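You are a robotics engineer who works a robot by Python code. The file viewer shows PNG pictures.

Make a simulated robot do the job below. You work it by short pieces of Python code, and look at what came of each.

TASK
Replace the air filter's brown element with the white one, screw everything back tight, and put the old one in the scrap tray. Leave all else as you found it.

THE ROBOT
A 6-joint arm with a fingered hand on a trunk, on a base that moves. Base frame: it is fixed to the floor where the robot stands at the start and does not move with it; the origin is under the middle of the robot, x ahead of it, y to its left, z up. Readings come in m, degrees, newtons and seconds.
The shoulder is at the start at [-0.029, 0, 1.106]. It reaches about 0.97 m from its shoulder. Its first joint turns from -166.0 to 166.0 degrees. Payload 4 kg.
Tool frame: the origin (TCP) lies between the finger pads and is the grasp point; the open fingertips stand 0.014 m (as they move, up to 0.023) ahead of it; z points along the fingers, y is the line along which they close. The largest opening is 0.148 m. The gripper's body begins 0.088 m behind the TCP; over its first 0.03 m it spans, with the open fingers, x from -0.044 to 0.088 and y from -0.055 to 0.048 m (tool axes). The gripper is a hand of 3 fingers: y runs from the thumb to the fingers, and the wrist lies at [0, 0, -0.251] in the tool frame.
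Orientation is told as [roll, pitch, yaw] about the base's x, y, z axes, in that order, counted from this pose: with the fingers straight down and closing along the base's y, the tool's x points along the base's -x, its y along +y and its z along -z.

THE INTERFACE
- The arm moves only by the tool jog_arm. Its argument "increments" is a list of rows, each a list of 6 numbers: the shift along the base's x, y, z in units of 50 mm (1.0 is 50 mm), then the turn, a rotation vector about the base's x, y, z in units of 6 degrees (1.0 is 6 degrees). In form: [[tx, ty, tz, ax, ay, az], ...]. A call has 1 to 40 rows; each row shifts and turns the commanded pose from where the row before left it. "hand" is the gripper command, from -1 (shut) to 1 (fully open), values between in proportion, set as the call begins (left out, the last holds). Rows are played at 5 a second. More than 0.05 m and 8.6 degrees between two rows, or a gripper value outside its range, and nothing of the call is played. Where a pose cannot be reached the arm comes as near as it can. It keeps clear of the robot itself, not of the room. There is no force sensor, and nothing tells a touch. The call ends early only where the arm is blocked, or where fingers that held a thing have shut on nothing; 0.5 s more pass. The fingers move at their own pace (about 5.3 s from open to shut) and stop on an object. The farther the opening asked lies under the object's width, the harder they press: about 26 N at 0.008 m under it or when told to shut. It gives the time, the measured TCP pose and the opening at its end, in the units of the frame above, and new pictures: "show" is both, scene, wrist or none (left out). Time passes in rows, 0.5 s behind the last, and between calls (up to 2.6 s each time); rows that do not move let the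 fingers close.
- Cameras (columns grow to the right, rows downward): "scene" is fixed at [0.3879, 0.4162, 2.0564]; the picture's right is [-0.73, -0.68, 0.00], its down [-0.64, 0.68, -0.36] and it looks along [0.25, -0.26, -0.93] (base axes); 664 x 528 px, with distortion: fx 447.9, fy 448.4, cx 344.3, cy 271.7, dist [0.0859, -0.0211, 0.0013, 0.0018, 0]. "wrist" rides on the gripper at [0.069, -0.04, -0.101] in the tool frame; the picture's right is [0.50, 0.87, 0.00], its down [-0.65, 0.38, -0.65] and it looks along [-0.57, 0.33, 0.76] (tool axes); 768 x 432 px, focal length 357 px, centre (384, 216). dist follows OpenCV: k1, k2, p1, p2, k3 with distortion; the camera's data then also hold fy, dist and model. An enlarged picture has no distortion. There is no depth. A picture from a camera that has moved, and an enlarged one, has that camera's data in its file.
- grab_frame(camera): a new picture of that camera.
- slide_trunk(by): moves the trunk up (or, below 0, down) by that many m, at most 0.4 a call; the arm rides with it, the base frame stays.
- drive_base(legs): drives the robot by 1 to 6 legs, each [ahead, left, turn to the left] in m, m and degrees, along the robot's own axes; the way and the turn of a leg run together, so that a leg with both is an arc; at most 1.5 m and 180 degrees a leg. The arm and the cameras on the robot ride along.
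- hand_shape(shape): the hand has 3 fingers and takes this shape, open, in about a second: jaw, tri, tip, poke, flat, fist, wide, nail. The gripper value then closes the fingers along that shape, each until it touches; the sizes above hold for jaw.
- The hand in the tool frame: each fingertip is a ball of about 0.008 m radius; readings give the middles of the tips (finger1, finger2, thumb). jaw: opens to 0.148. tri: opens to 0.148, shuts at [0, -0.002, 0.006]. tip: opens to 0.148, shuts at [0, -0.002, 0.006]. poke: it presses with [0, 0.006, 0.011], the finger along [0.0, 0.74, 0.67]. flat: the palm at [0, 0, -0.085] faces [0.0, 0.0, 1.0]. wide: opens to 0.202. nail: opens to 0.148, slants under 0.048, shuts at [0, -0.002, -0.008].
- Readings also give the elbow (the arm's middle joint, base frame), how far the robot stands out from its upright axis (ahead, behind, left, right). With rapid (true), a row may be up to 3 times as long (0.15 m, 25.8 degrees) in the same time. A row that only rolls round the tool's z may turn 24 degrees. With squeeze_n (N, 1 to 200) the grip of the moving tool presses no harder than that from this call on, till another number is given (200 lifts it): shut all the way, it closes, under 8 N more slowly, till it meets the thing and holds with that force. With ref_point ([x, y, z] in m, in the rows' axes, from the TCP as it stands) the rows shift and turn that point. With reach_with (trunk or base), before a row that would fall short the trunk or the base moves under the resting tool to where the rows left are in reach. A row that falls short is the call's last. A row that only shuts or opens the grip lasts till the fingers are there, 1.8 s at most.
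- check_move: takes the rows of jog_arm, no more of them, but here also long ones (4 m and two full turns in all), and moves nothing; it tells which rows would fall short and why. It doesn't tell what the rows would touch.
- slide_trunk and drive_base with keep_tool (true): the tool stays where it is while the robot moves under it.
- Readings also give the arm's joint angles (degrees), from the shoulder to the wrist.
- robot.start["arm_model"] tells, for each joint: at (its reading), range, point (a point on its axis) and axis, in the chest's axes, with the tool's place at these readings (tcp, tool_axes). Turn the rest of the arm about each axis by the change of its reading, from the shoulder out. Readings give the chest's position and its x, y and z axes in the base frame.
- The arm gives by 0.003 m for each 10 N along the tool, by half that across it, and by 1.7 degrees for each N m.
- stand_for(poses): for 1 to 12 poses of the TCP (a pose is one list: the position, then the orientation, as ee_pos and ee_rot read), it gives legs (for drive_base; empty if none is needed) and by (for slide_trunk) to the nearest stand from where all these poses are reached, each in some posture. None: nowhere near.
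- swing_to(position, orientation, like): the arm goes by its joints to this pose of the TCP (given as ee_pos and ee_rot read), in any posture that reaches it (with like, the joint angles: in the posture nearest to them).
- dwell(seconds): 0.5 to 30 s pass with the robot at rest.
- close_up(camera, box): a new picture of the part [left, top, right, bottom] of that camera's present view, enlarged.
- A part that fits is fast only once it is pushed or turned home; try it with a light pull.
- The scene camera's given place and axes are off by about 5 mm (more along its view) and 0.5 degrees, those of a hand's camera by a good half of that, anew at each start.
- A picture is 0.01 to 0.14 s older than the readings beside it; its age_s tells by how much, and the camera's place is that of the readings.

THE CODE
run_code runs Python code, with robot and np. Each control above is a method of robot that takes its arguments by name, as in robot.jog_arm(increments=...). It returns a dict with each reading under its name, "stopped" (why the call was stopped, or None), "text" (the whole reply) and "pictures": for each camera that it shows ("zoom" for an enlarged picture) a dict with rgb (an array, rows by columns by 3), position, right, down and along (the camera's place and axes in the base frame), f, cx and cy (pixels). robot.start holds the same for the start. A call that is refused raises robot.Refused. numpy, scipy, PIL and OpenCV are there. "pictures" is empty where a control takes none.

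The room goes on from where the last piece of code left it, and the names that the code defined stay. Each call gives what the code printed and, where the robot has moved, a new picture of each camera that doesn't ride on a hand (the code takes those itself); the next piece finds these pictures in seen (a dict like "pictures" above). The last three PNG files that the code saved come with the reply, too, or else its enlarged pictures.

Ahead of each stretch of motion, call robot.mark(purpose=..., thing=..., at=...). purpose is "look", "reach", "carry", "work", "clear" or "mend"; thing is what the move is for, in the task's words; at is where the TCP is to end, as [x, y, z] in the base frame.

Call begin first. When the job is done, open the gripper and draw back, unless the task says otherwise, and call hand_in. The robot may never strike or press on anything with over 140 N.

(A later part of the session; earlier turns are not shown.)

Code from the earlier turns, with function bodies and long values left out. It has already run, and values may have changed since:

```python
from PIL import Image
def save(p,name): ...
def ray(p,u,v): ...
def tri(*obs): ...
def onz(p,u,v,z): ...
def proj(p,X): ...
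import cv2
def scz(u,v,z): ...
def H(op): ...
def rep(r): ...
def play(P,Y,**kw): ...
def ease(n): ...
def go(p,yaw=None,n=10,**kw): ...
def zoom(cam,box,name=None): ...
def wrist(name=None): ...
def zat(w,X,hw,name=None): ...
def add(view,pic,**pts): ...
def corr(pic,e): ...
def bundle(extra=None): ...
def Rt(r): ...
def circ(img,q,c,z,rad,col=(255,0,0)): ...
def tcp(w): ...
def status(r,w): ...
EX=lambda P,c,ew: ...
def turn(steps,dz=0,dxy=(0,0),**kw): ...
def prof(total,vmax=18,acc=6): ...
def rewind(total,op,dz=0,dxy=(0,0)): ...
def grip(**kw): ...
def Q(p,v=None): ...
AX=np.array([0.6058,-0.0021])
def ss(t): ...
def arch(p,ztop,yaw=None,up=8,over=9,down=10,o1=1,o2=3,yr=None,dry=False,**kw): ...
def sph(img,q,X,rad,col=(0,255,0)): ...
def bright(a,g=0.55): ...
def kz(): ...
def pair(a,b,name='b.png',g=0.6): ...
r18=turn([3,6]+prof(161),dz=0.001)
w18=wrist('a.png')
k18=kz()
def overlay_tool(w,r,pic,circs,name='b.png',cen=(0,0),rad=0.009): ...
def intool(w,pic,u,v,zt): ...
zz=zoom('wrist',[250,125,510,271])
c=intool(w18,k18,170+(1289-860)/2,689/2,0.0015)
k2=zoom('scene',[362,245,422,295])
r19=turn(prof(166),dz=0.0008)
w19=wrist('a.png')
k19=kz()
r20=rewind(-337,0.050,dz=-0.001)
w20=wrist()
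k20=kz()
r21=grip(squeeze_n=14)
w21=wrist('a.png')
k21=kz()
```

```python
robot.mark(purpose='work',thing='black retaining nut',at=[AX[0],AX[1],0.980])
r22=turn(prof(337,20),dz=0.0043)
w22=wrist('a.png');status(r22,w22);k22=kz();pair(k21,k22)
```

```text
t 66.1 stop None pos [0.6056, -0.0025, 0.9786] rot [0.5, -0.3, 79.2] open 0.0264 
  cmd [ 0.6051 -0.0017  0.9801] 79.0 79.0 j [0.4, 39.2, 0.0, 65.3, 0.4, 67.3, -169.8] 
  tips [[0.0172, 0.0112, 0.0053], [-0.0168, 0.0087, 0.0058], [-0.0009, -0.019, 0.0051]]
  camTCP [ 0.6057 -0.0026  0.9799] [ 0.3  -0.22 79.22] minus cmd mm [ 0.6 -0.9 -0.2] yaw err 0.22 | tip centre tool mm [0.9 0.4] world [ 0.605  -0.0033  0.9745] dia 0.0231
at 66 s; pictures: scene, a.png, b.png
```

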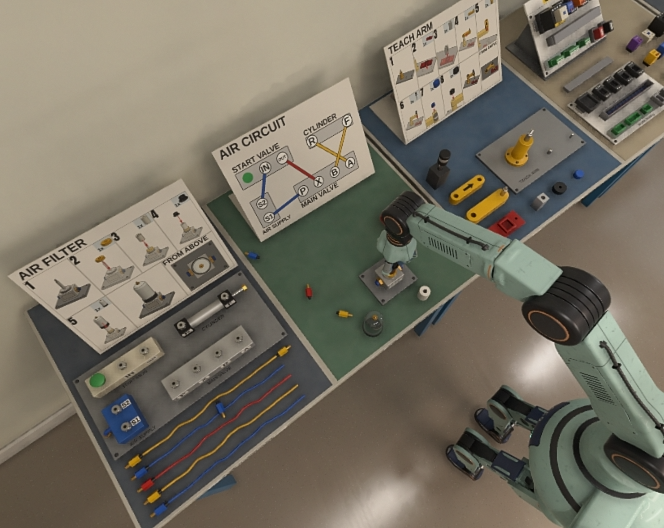

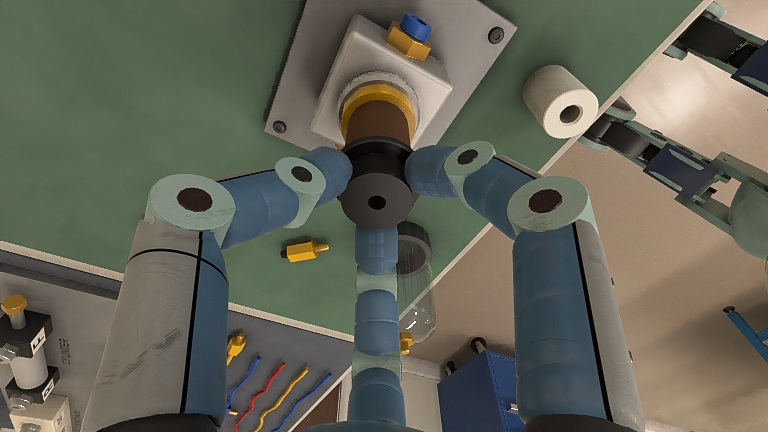

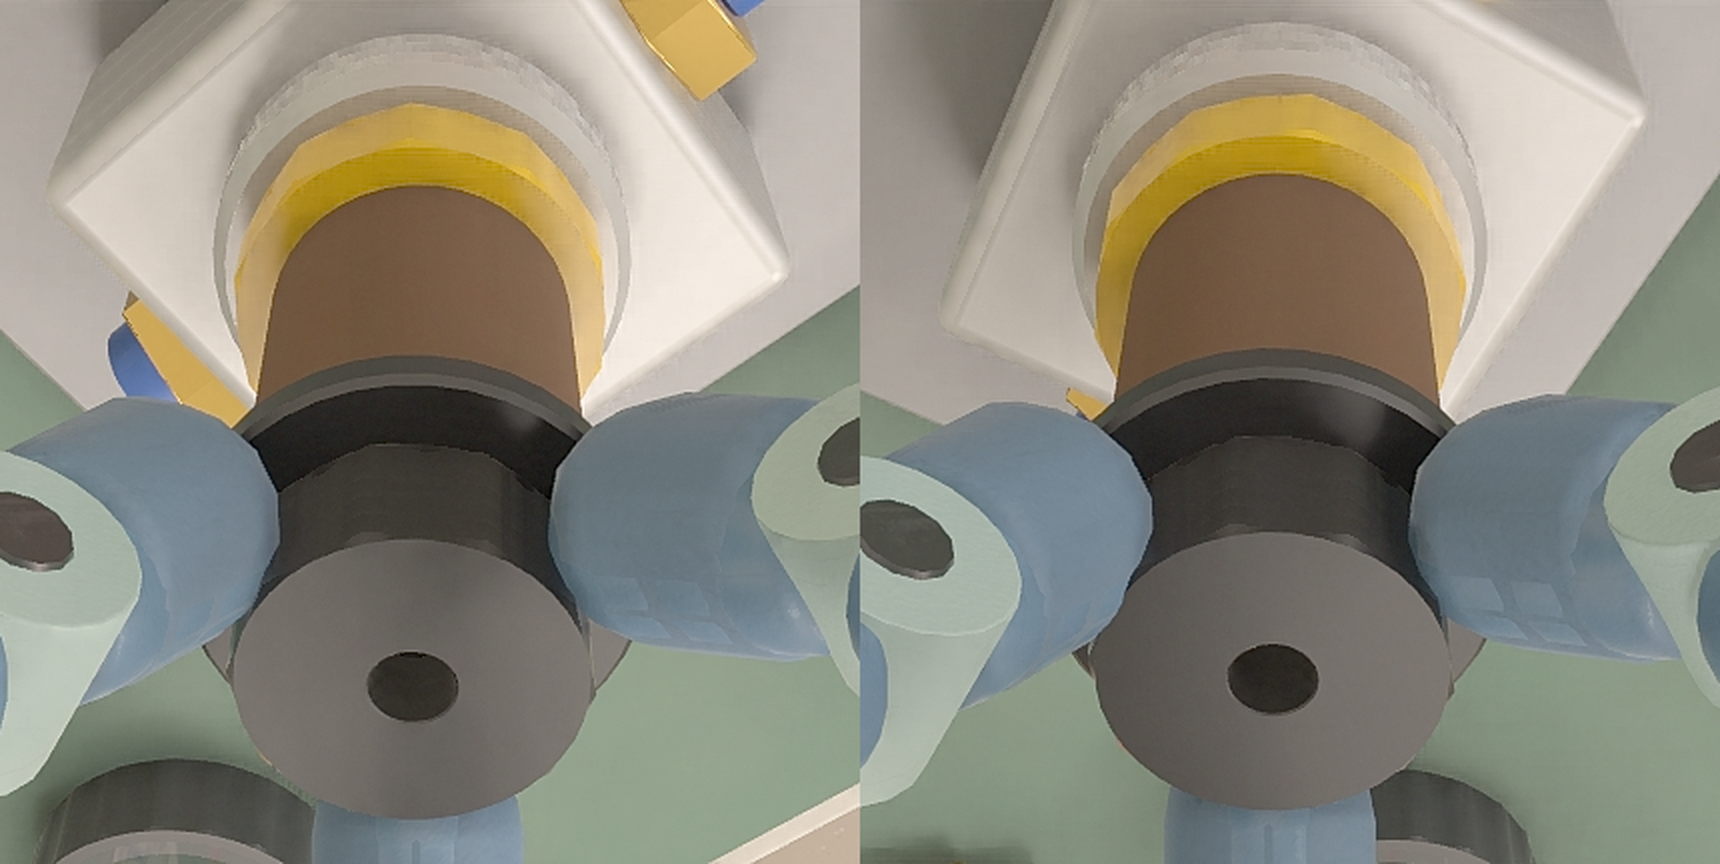

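```python
robot.mark(purpose='reach',thing='black retaining nut',at=[AX[0],AX[1],0.978])
r23=rewind(-270,0.050,dz=-0.0023)
w23=wrist();status(r23,w23);k23=kz()
r24=grip(squeeze_n=12)
w24=wrist();status(r24,w24);k24=kz();pair(k23,k24,'a.png')
robot.mark(purpose='work',thing='black retaining nut',at=[AX[0],AX[1],0.982])
r25=turn(prof(130,20),dz=0.0038)
w25=wrist();status(r25,w25);k25=kz();pair(k24,k25)
```

```text
t 70.1 stop None pos [0.6057, -0.0017, 0.977] rot [0.1, -0.4, 168.8] open 0.0504 
  cmd [ 0.6051 -0.0017  0.9778] -191.0 169.0 j [0.2, 39.4, 0.0, 65.1, 0.0, 67.2, 101.0] 
  tips [[0.0289, 0.0173, 0.0057], [-0.0296, 0.0171, 0.0061], [-0.0003, -0.0333, 0.0058]]
  camTCP [ 0.6061 -0.0021  0.9767] [  0.04  -0.21 168.84] minus cmd mm [ 1.  -0.4 -1.1] yaw err -0.16 | tip centre tool mm [-0.3  0.4] world [ 0.6057 -0.0024  0.9708] dia 0.0514
t 71.6 stop None pos [0.6053, -0.0036, 0.9786] rot [0.2, -0.3, 169.1] open 0.0269 
  cmd [ 0.6051 -0.0017  0.9778] -191.0 169.0 j [0.2, 39.3, 0.0, 65.1, -0.1, 67.4, 100.8] 
  tips [[0.0184, 0.0096, 0.0047], [-0.0177, 0.0097, 0.0057], [-0.0001, -0.0201, 0.0052]]
  camTCP [ 0.605  -0.0031  0.9786] [  0.17  -0.13 169.09] minus cmd mm [-0.1 -1.4  0.8] yaw err 0.09 | tip centre tool mm [0.3 0.2] world [ 0.6053 -0.0034  0.9734] dia 0.0247
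t 73.8 stop None pos [0.6068, -0.0021, 0.9785] rot [0.1, -0.1, -60.8] open 0.0251 
  cmd [ 0.6051 -0.0017  0.9816] -61.0 -61.0 j [0.2, 38.9, 0.0, 65.7, 0.0, 66.7, -29.4] 
  tips [[0.0186, 0.0099, 0.0066], [-0.018, 0.0085, 0.0067], [0.0002, -0.0202, 0.006]]
  camTCP [ 0.6063 -0.0021  0.9819] [  0.11  -0.16 -60.79] minus cmd mm [ 1.2 -0.4  0.3] yaw err 0.21 | tip centre tool mm [0.6 0.2] world [ 0.6062 -0.0015  0.9754] dia 0.0248
at 74 s; pictures: scene, a.png, b.png
```

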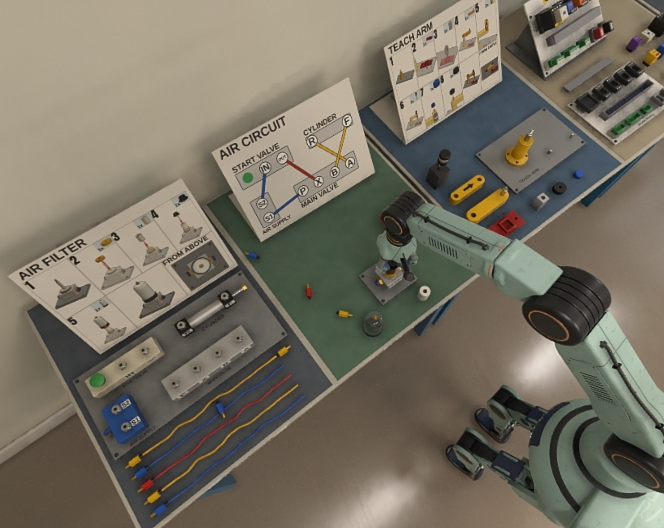

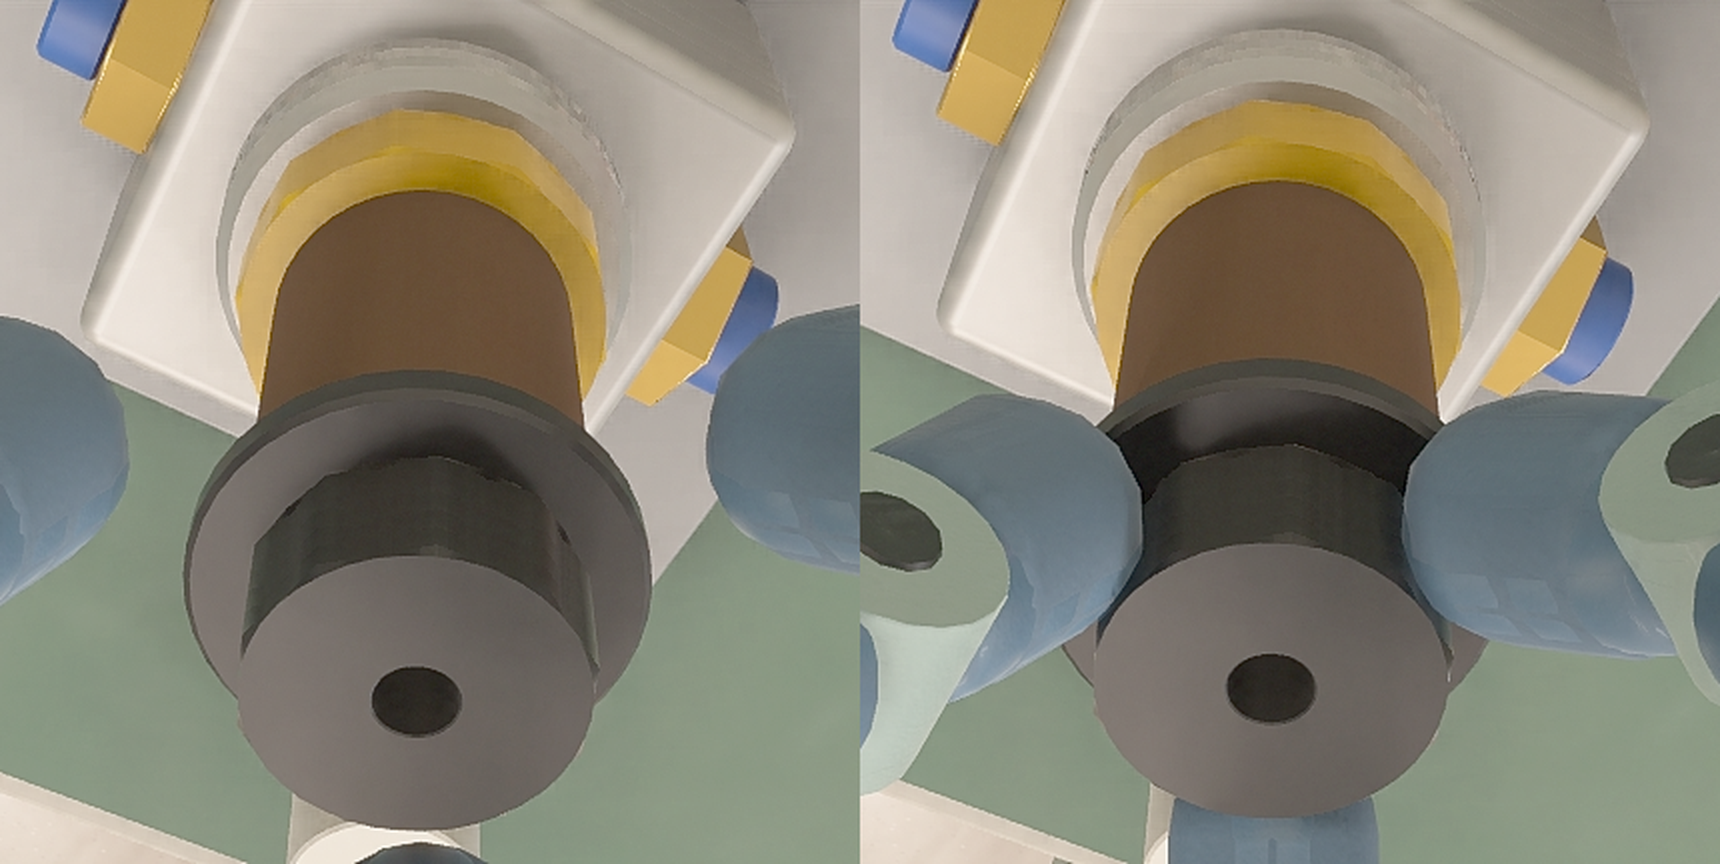

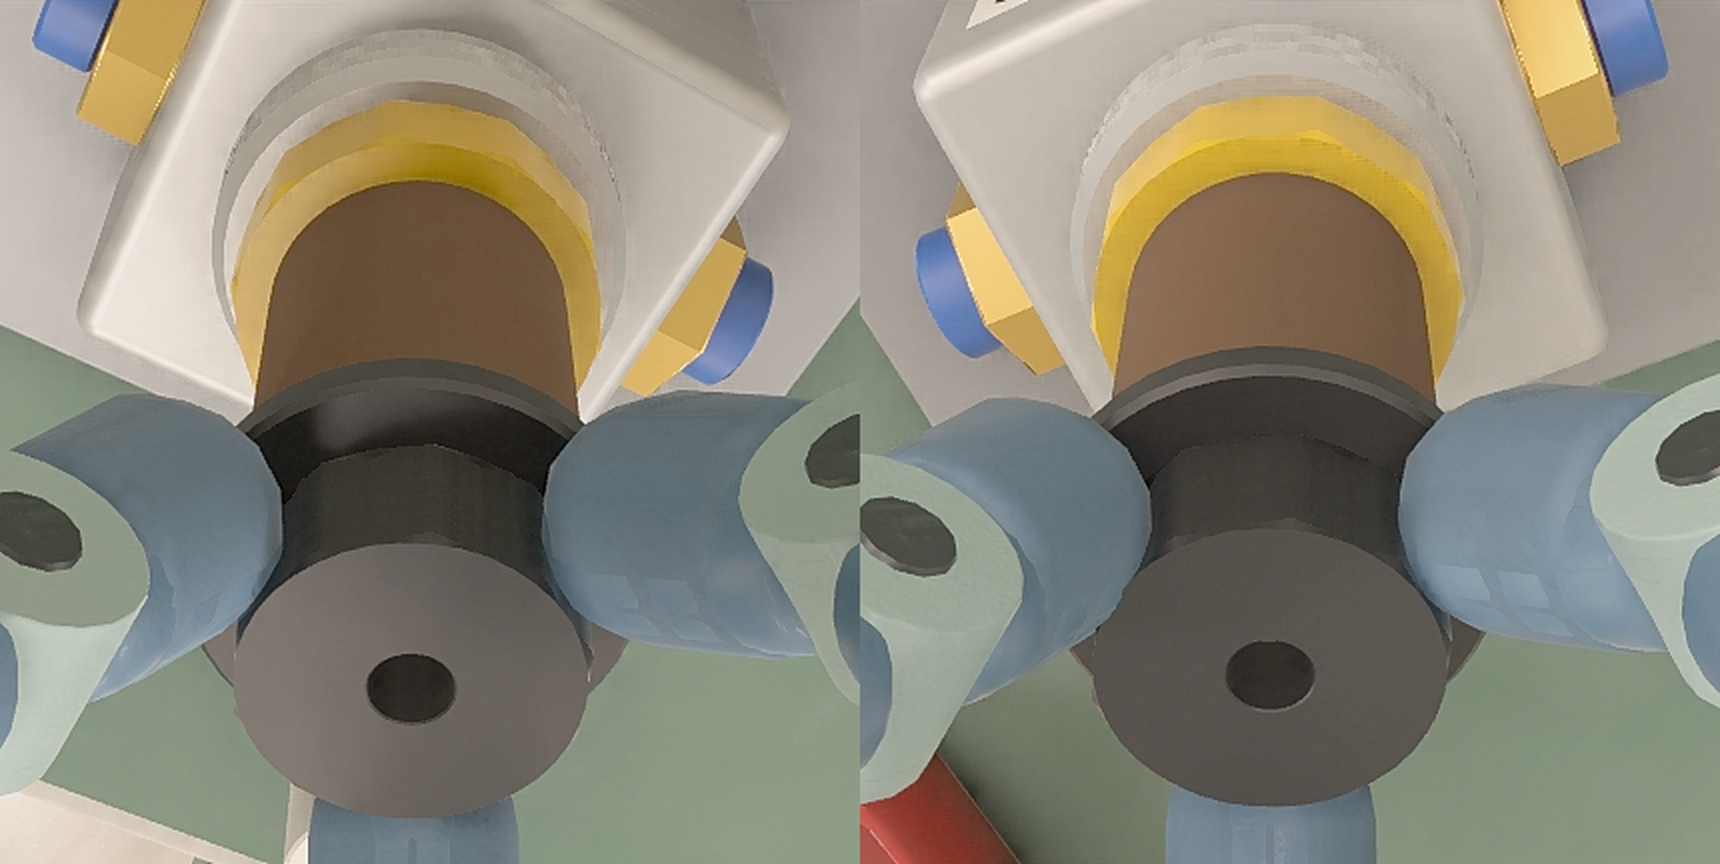

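```python
r26=turn(prof(140,20),dz=0.0007)
w26=wrist();status(r26,w26);k26=kz();pair(k25,k26)
```

```text
t 76.2 stop None pos [0.6064, -0.0025, 0.979] rot [0.4, -0.1, 79.2] open 0.0243 
  cmd [ 0.6051 -0.0017  0.9823] 79.0 79.0 j [0.3, 39.2, 0.0, 65.1, 0.2, 67.6, -169.6] 
  tips [[0.0186, 0.0099, 0.0066], [-0.017, 0.0097, 0.0061], [-0.0002, -0.0191, 0.0055]]
  camTCP [ 0.6072 -0.0024  0.9802] [ 0.38 -0.02 79.34] minus cmd mm [ 2.1 -0.7 -2.1] yaw err 0.34 | tip centre tool mm [0.9 0.8] world [ 0.6062 -0.0031  0.9741] dia 0.0239
at 76 s; pictures: scene, b.png
```

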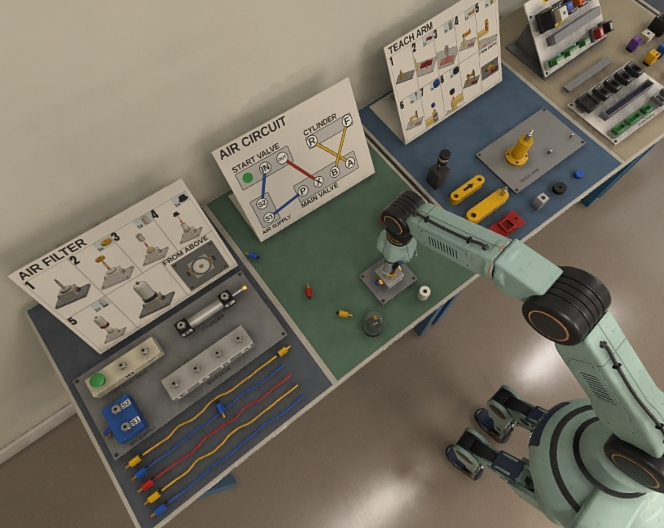

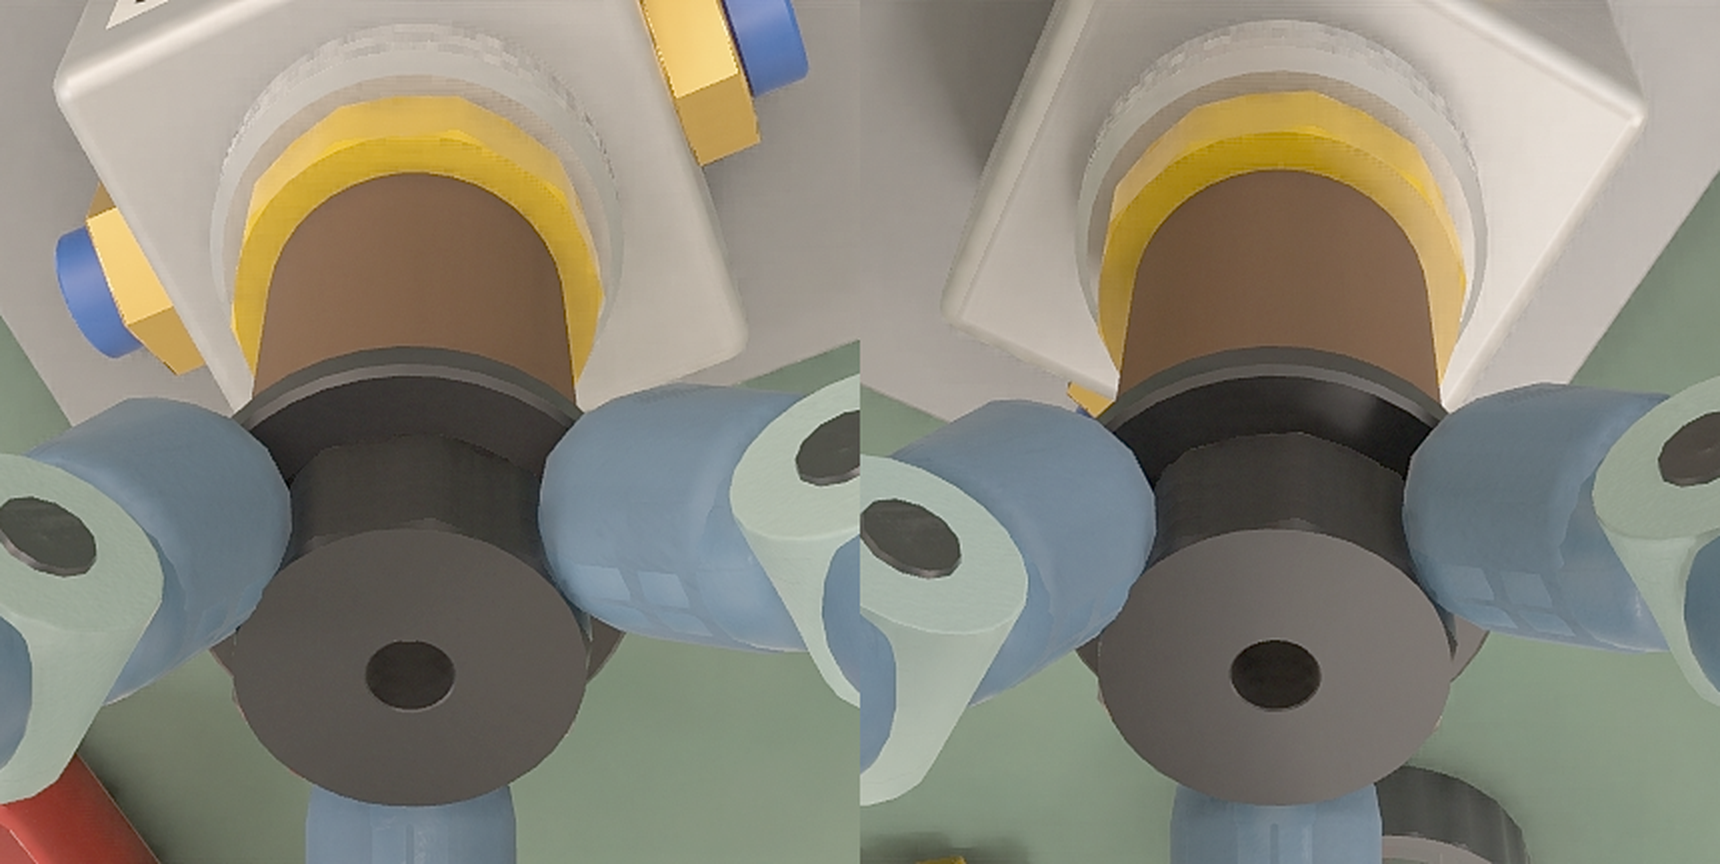

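```python
robot.mark(purpose='reach',thing='black retaining nut',at=[AX[0],AX[1],0.979])
r27=rewind(-337,0.050,dz=-0.0033)
r28=grip()
w28=wrist();status(r28,w28);k28=kz()
robot.mark(purpose='work',thing='black retaining nut',at=[AX[0],AX[1],0.983])
r29=turn(prof(200,20),dz=0.0042)
w29=wrist();status(r29,w29);k29=kz();pair(k28,k29)
```

```text
t 80.8 stop None pos [0.6062, -0.0011, 0.9782] rot [-0.1, 0.0, 101.8] open 0.0502 
  cmd [ 0.6051 -0.0017  0.979 ] -258.0 102.0 j [0.2, 39.1, 0.0, 65.6, 0.0, 66.7, 168.0] 
  tips [[0.029, 0.0173, 0.006], [-0.0289, 0.0171, 0.0062], [-0.0004, -0.0327, 0.0062]]
t 82.3 stop None pos [0.6045, -0.0022, 0.9801] rot [0.0, 0.0, 102.1] open 0.0258 
  cmd [ 0.6051 -0.0017  0.979 ] -258.0 102.0 j [0.1, 39.0, 0.0, 65.6, 0.0, 66.9, 167.7] 
  tips [[0.0185, 0.01, 0.0061], [-0.0175, 0.0091, 0.006], [-0.0006, -0.0198, 0.0047]]
  camTCP [ 0.6057 -0.0009  0.9805] [ -0.01   0.15 102.22] minus cmd mm [0.6 0.8 1.5] yaw err 0.22 | tip centre tool mm [0.7 0.4] world [ 0.6055 -0.0017  0.9749] dia 0.0244
t 85.3 stop None pos [0.606, -0.0031, 0.9808] rot [-0.2, 0.0, -57.7] open 0.0234 
  cmd [ 0.6051 -0.0017  0.9832] -58.0 -58.0 j [0.3, 39.1, 0.0, 65.2, -0.1, 67.3, -32.6] 
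  tips [[0.0185, 0.01, 0.0061], [-0.0175, 0.0091, 0.006], [0.0006, -0.0187, 0.0061]]
  camTCP [ 0.608  -0.0025  0.982 ] [ -0.17   0.08 -57.65] minus cmd mm [ 2.9 -0.8 -1.2] yaw err 0.35 | tip centre tool mm [0.7 1.2] world [ 0.6086 -0.0013  0.9759] dia 0.0237
at 85 s; pictures: scene, b.png
```

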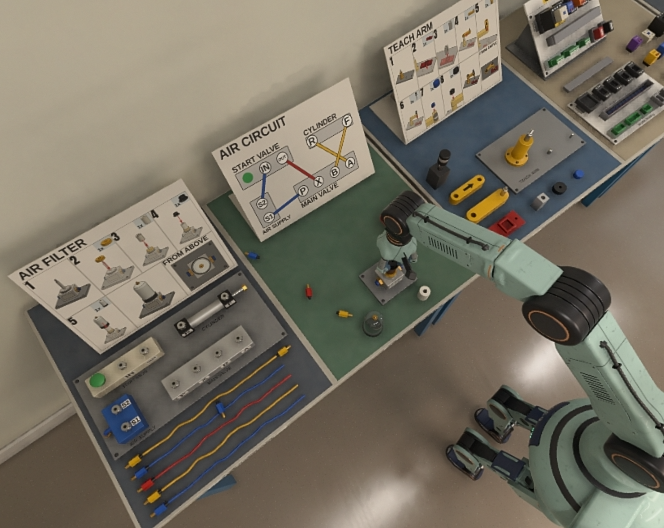

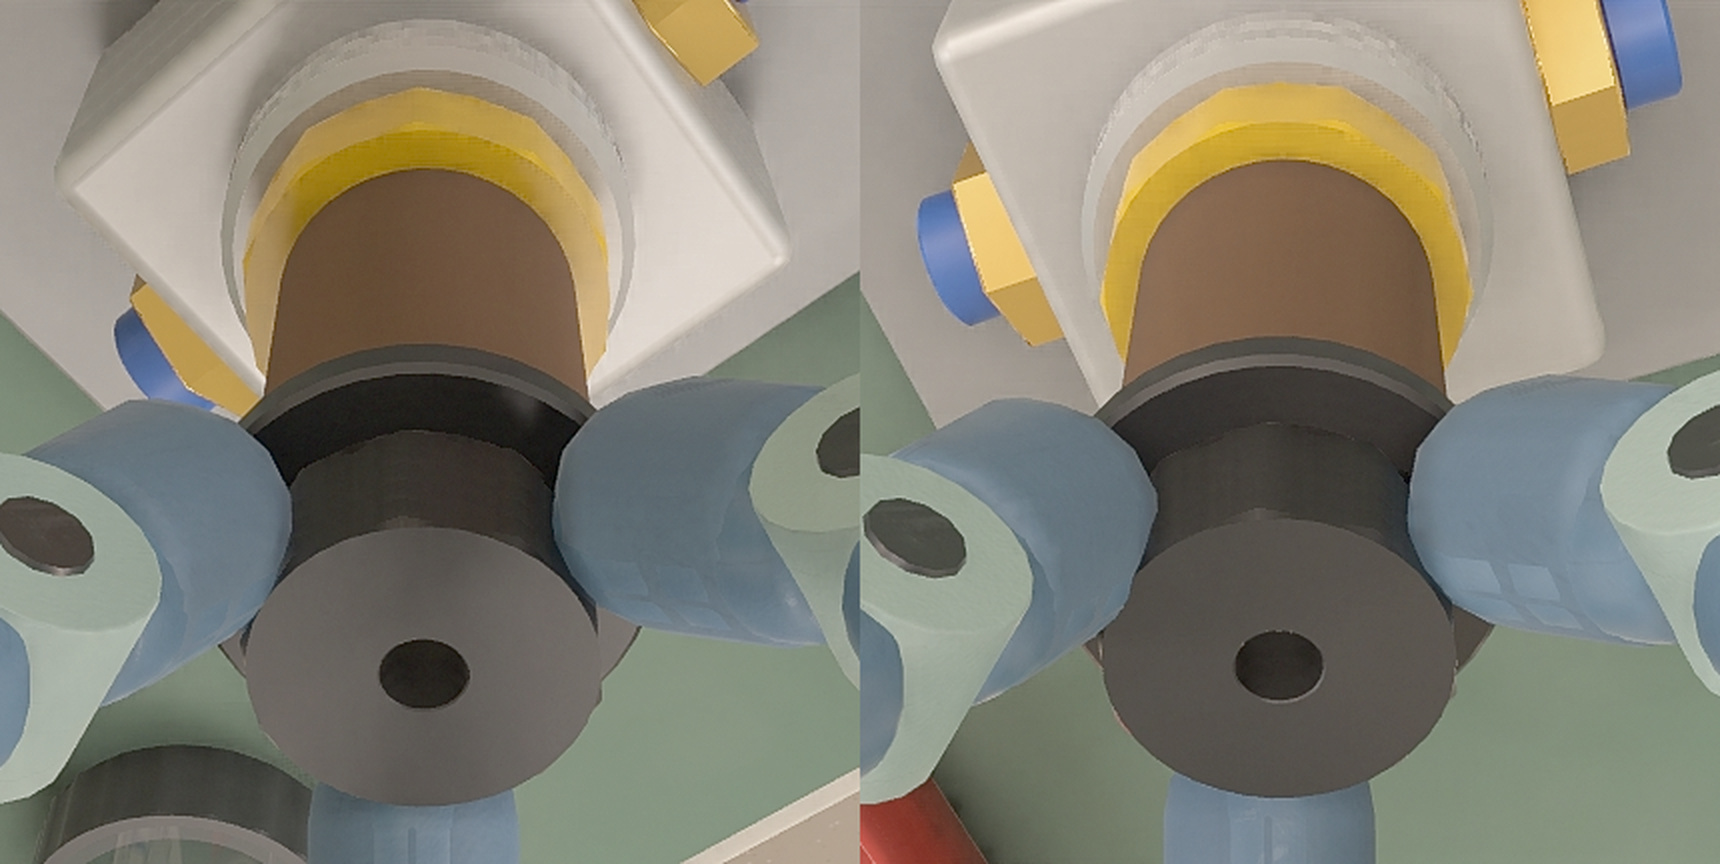

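```python
r30=turn(prof(137,20),dz=0.0007)
w30=wrist();status(r30,w30);k30=kz();pair(k29,k30)
```

```text
t 87.6 stop None pos [0.6059, -0.0015, 0.9816] rot [0.5, 0.0, 79.4] open 0.0221 
  cmd [ 0.6051 -0.0017  0.9839] 79.0 79.0 j [0.2, 39.2, 0.0, 64.7, 0.1, 68.0, -169.7] 
  tips [[0.0185, 0.01, 0.0061], [-0.0175, 0.0091, 0.006], [0.0006, -0.0187, 0.0061]]
  camTCP [0.6062 0.0006 0.9821] [ 0.47  0.03 79.5 ] minus cmd mm [ 1.1  2.3 -1.8] yaw err 0.5 | tip centre tool mm [0.7 1.2] world [0.6049 0.0001 0.976 ] dia 0.0237
at 88 s; pictures: scene, b.png
```

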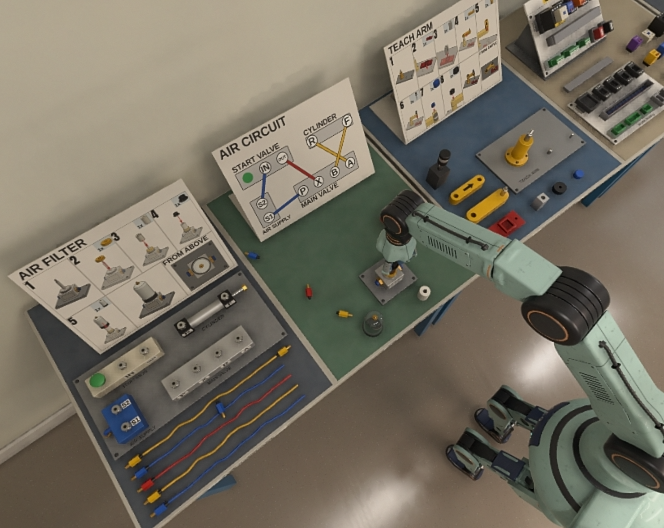

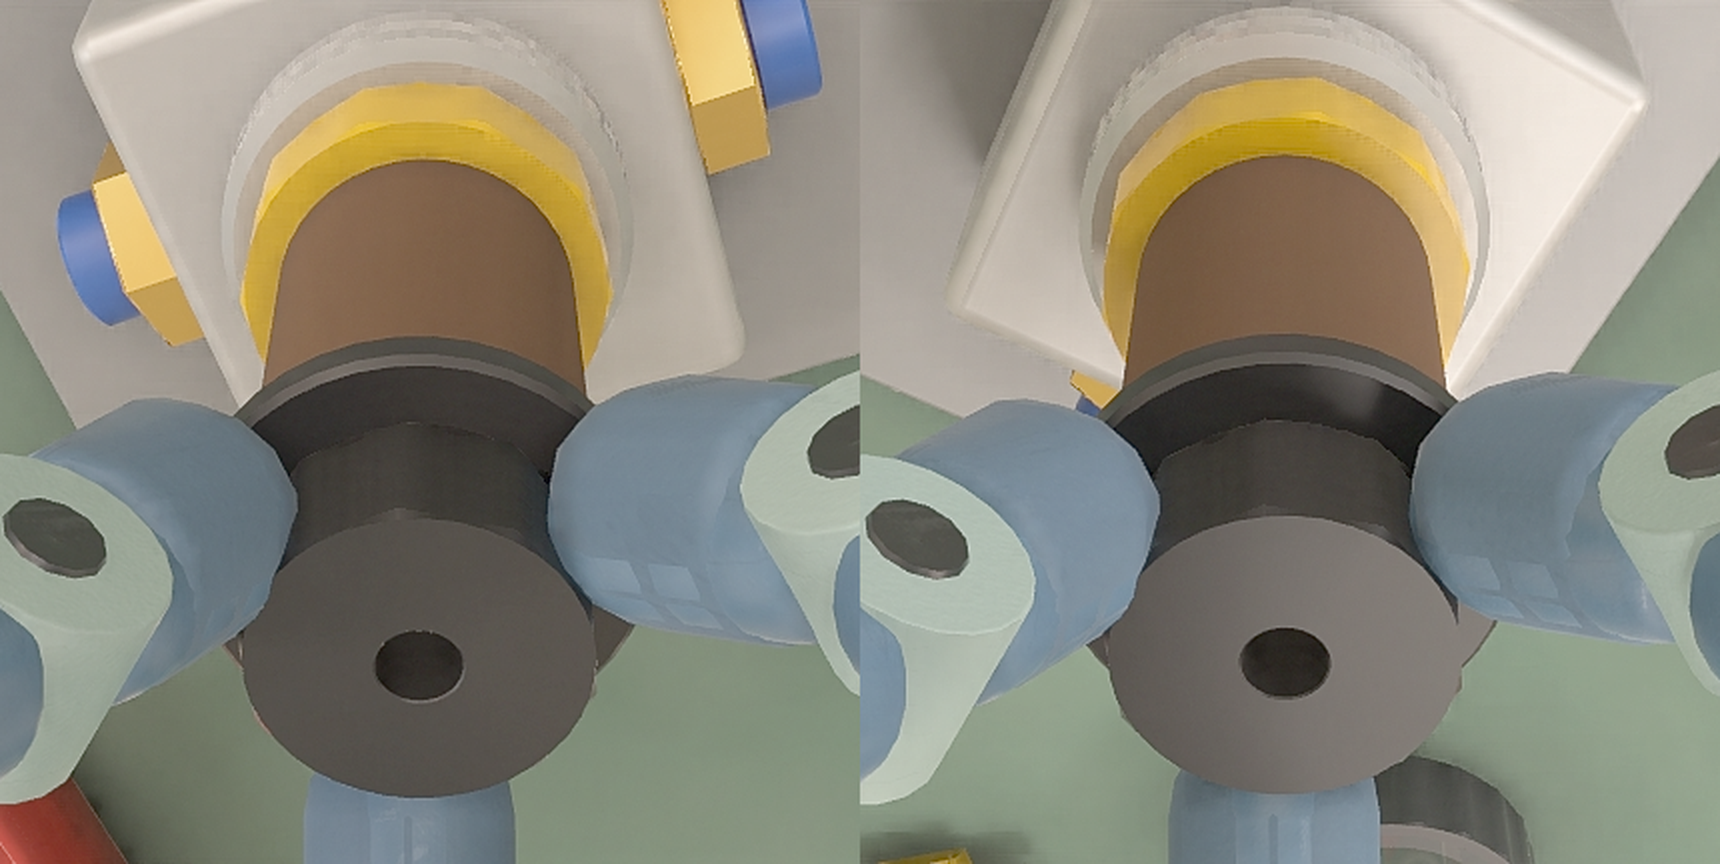

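```python
robot.mark(purpose='reach',thing='black retaining nut',at=[AX[0],AX[1],0.980])
r31=rewind(-337,0.050,dz=-0.0039)
w31=wrist();status(r31,w31);k31=kz()
r32=grip()
w32=wrist();status(r32,w32);k32=kz();pair(k20,k31,'a.png')
robot.mark(purpose='work',thing='black retaining nut',at=[AX[0],AX[1],0.984])
r33=turn(prof(220,20),dz=0.0044)
w33=wrist();status(r33,w33);k33=kz();pair(k32,k33)
```

```text
t 92.4 stop None pos [0.6067, -0.0013, 0.9807] rot [0.1, 0.1, 102.0] open 0.0489 
  cmd [ 0.6051 -0.0017  0.98  ] -258.0 102.0 j [0.1, 39.2, 0.0, 65.2, 0.0, 67.2, 167.9] 
  tips [[0.0293, 0.0175, 0.0056], [-0.0277, 0.0157, 0.0062], [-0.0003, -0.0331, 0.0065]]
  camTCP [0.6068 0.0001 0.9807] [ -0.02   0.02 101.92] minus cmd mm [1.7 1.8 0.7] yaw err -0.08 | tip centre tool mm [ 1.3 -0.1] world [ 0.6071 -0.0011  0.9746] dia 0.0501
t 94.2 stop None pos [0.6062, -0.0013, 0.9801] rot [0.2, -0.2, 102.2] open 0.0248 
  cmd [ 0.6051 -0.0017  0.98  ] -258.0 102.0 j [0.2, 39.2, 0.0, 64.9, 0.2, 67.5, 167.6] 
  tips [[0.0197, 0.0108, 0.0047], [-0.0161, 0.0099, 0.0057], [0.0002, -0.0175, 0.005]]
  camTCP [0.6067 0.0008 0.9819] [  0.13  -0.09 102.23] minus cmd mm [1.6 2.5 1.9] yaw err 0.23 | tip centre tool mm [2.  2.1] world [ 0.6051 -0.0016  0.9768] dia 0.0234
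t 97.4 stop None pos [0.6059, -0.0036, 0.9839] rot [-0.1, -0.2, -37.3] open 0.0243 
  cmd [ 0.6051 -0.0017  0.9844] -38.0 -38.0 j [0.2, 38.6, 0.0, 65.4, -0.1, 67.2, -52.8] 
  tips [[0.0191, 0.0098, 0.0049], [-0.017, 0.0089, 0.0064], [0.0002, -0.0175, 0.005]]
  camTCP [ 0.6068 -0.0024  0.9838] [ -0.09  -0.12 -37.35] minus cmd mm [ 1.7 -0.7 -0.6] yaw err 0.65 | tip centre tool mm [1.2 2. ] world [ 0.607  -0.0001  0.9783] dia 0.023
at 97 s; pictures: scene, a.png, b.png
```

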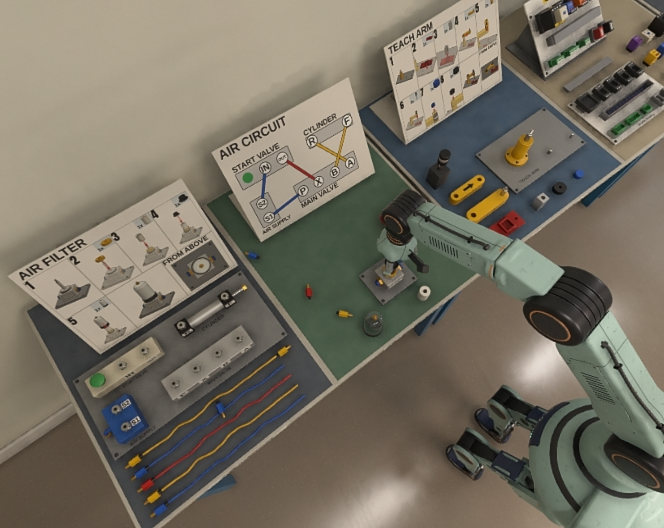

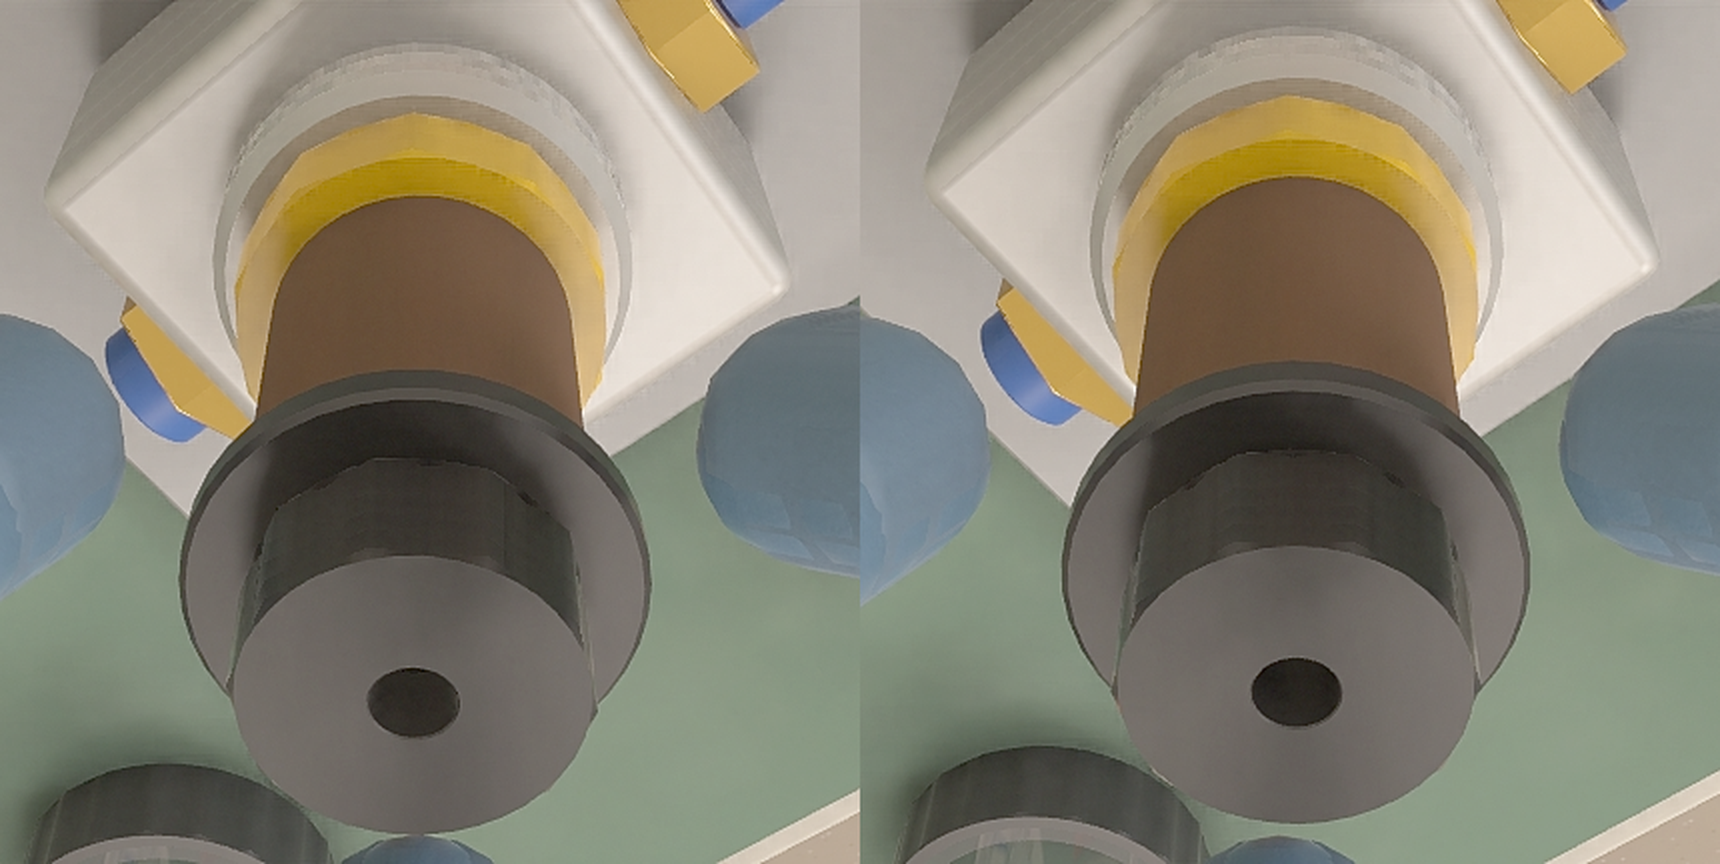

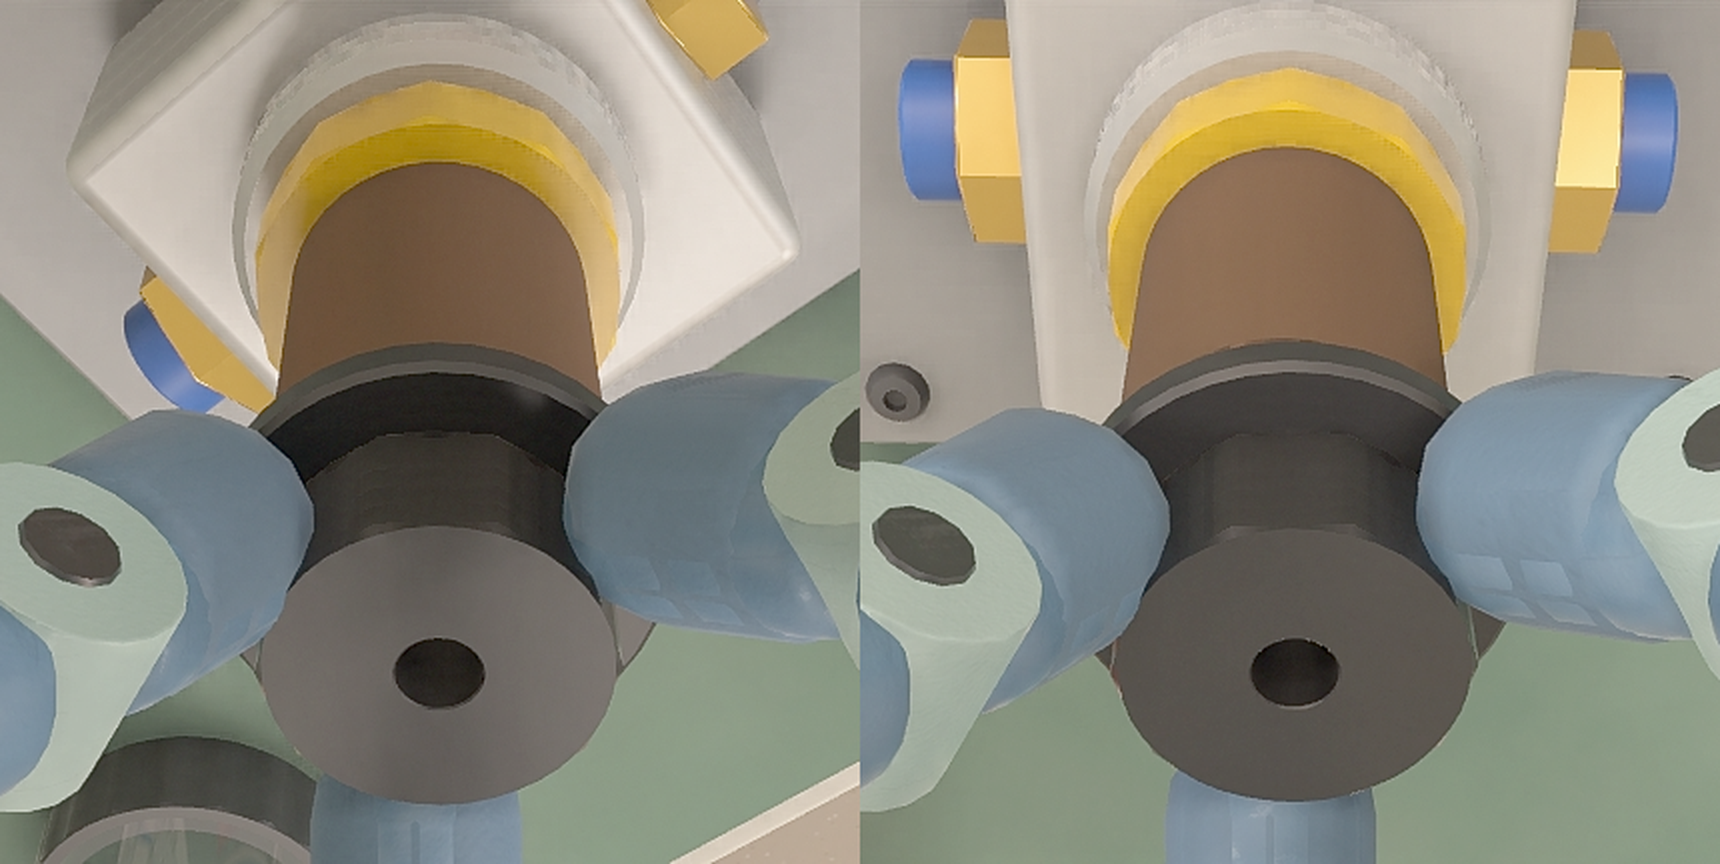

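```python
NUT=np.array([0.53,-0.135])
robot.mark(purpose='carry',thing='black retaining nut',at=[0.53,-0.135,0.868])
r34=arch([*NUT,0.8682],1.015,up=5,over=8,down=11,o1=1,o2=4)
w34=wrist('a.png');status(r34,w34);k34=kz();pair(k33,k34)
t34=zoom('wrist',[250,200,560,400],'c.png')
```

```text
t 101.6 stop None pos [0.5312, -0.1356, 0.8694] rot [0.2, -0.2, -37.6] open 0.0237 
  cmd [ 0.53   -0.135   0.8682] -38.0 -38.0 j [13.8, 38.9, 0.0, 86.8, 2.9, 45.8, -68.0] 
  tips [[0.0189, 0.0103, 0.0057], [-0.017, 0.0089, 0.0064], [0.0, -0.0176, 0.0065]]
  camTCP [ 0.5329 -0.1342  0.8711] [  0.15  -0.21 -37.7 ] minus cmd mm [2.9 0.8 2.9] yaw err 0.3 | tip centre tool mm [1.3 1.9] world [ 0.5332 -0.132   0.8649] dia 0.0231
at 102 s; pictures: scene, a.png, b.png, c.png
```

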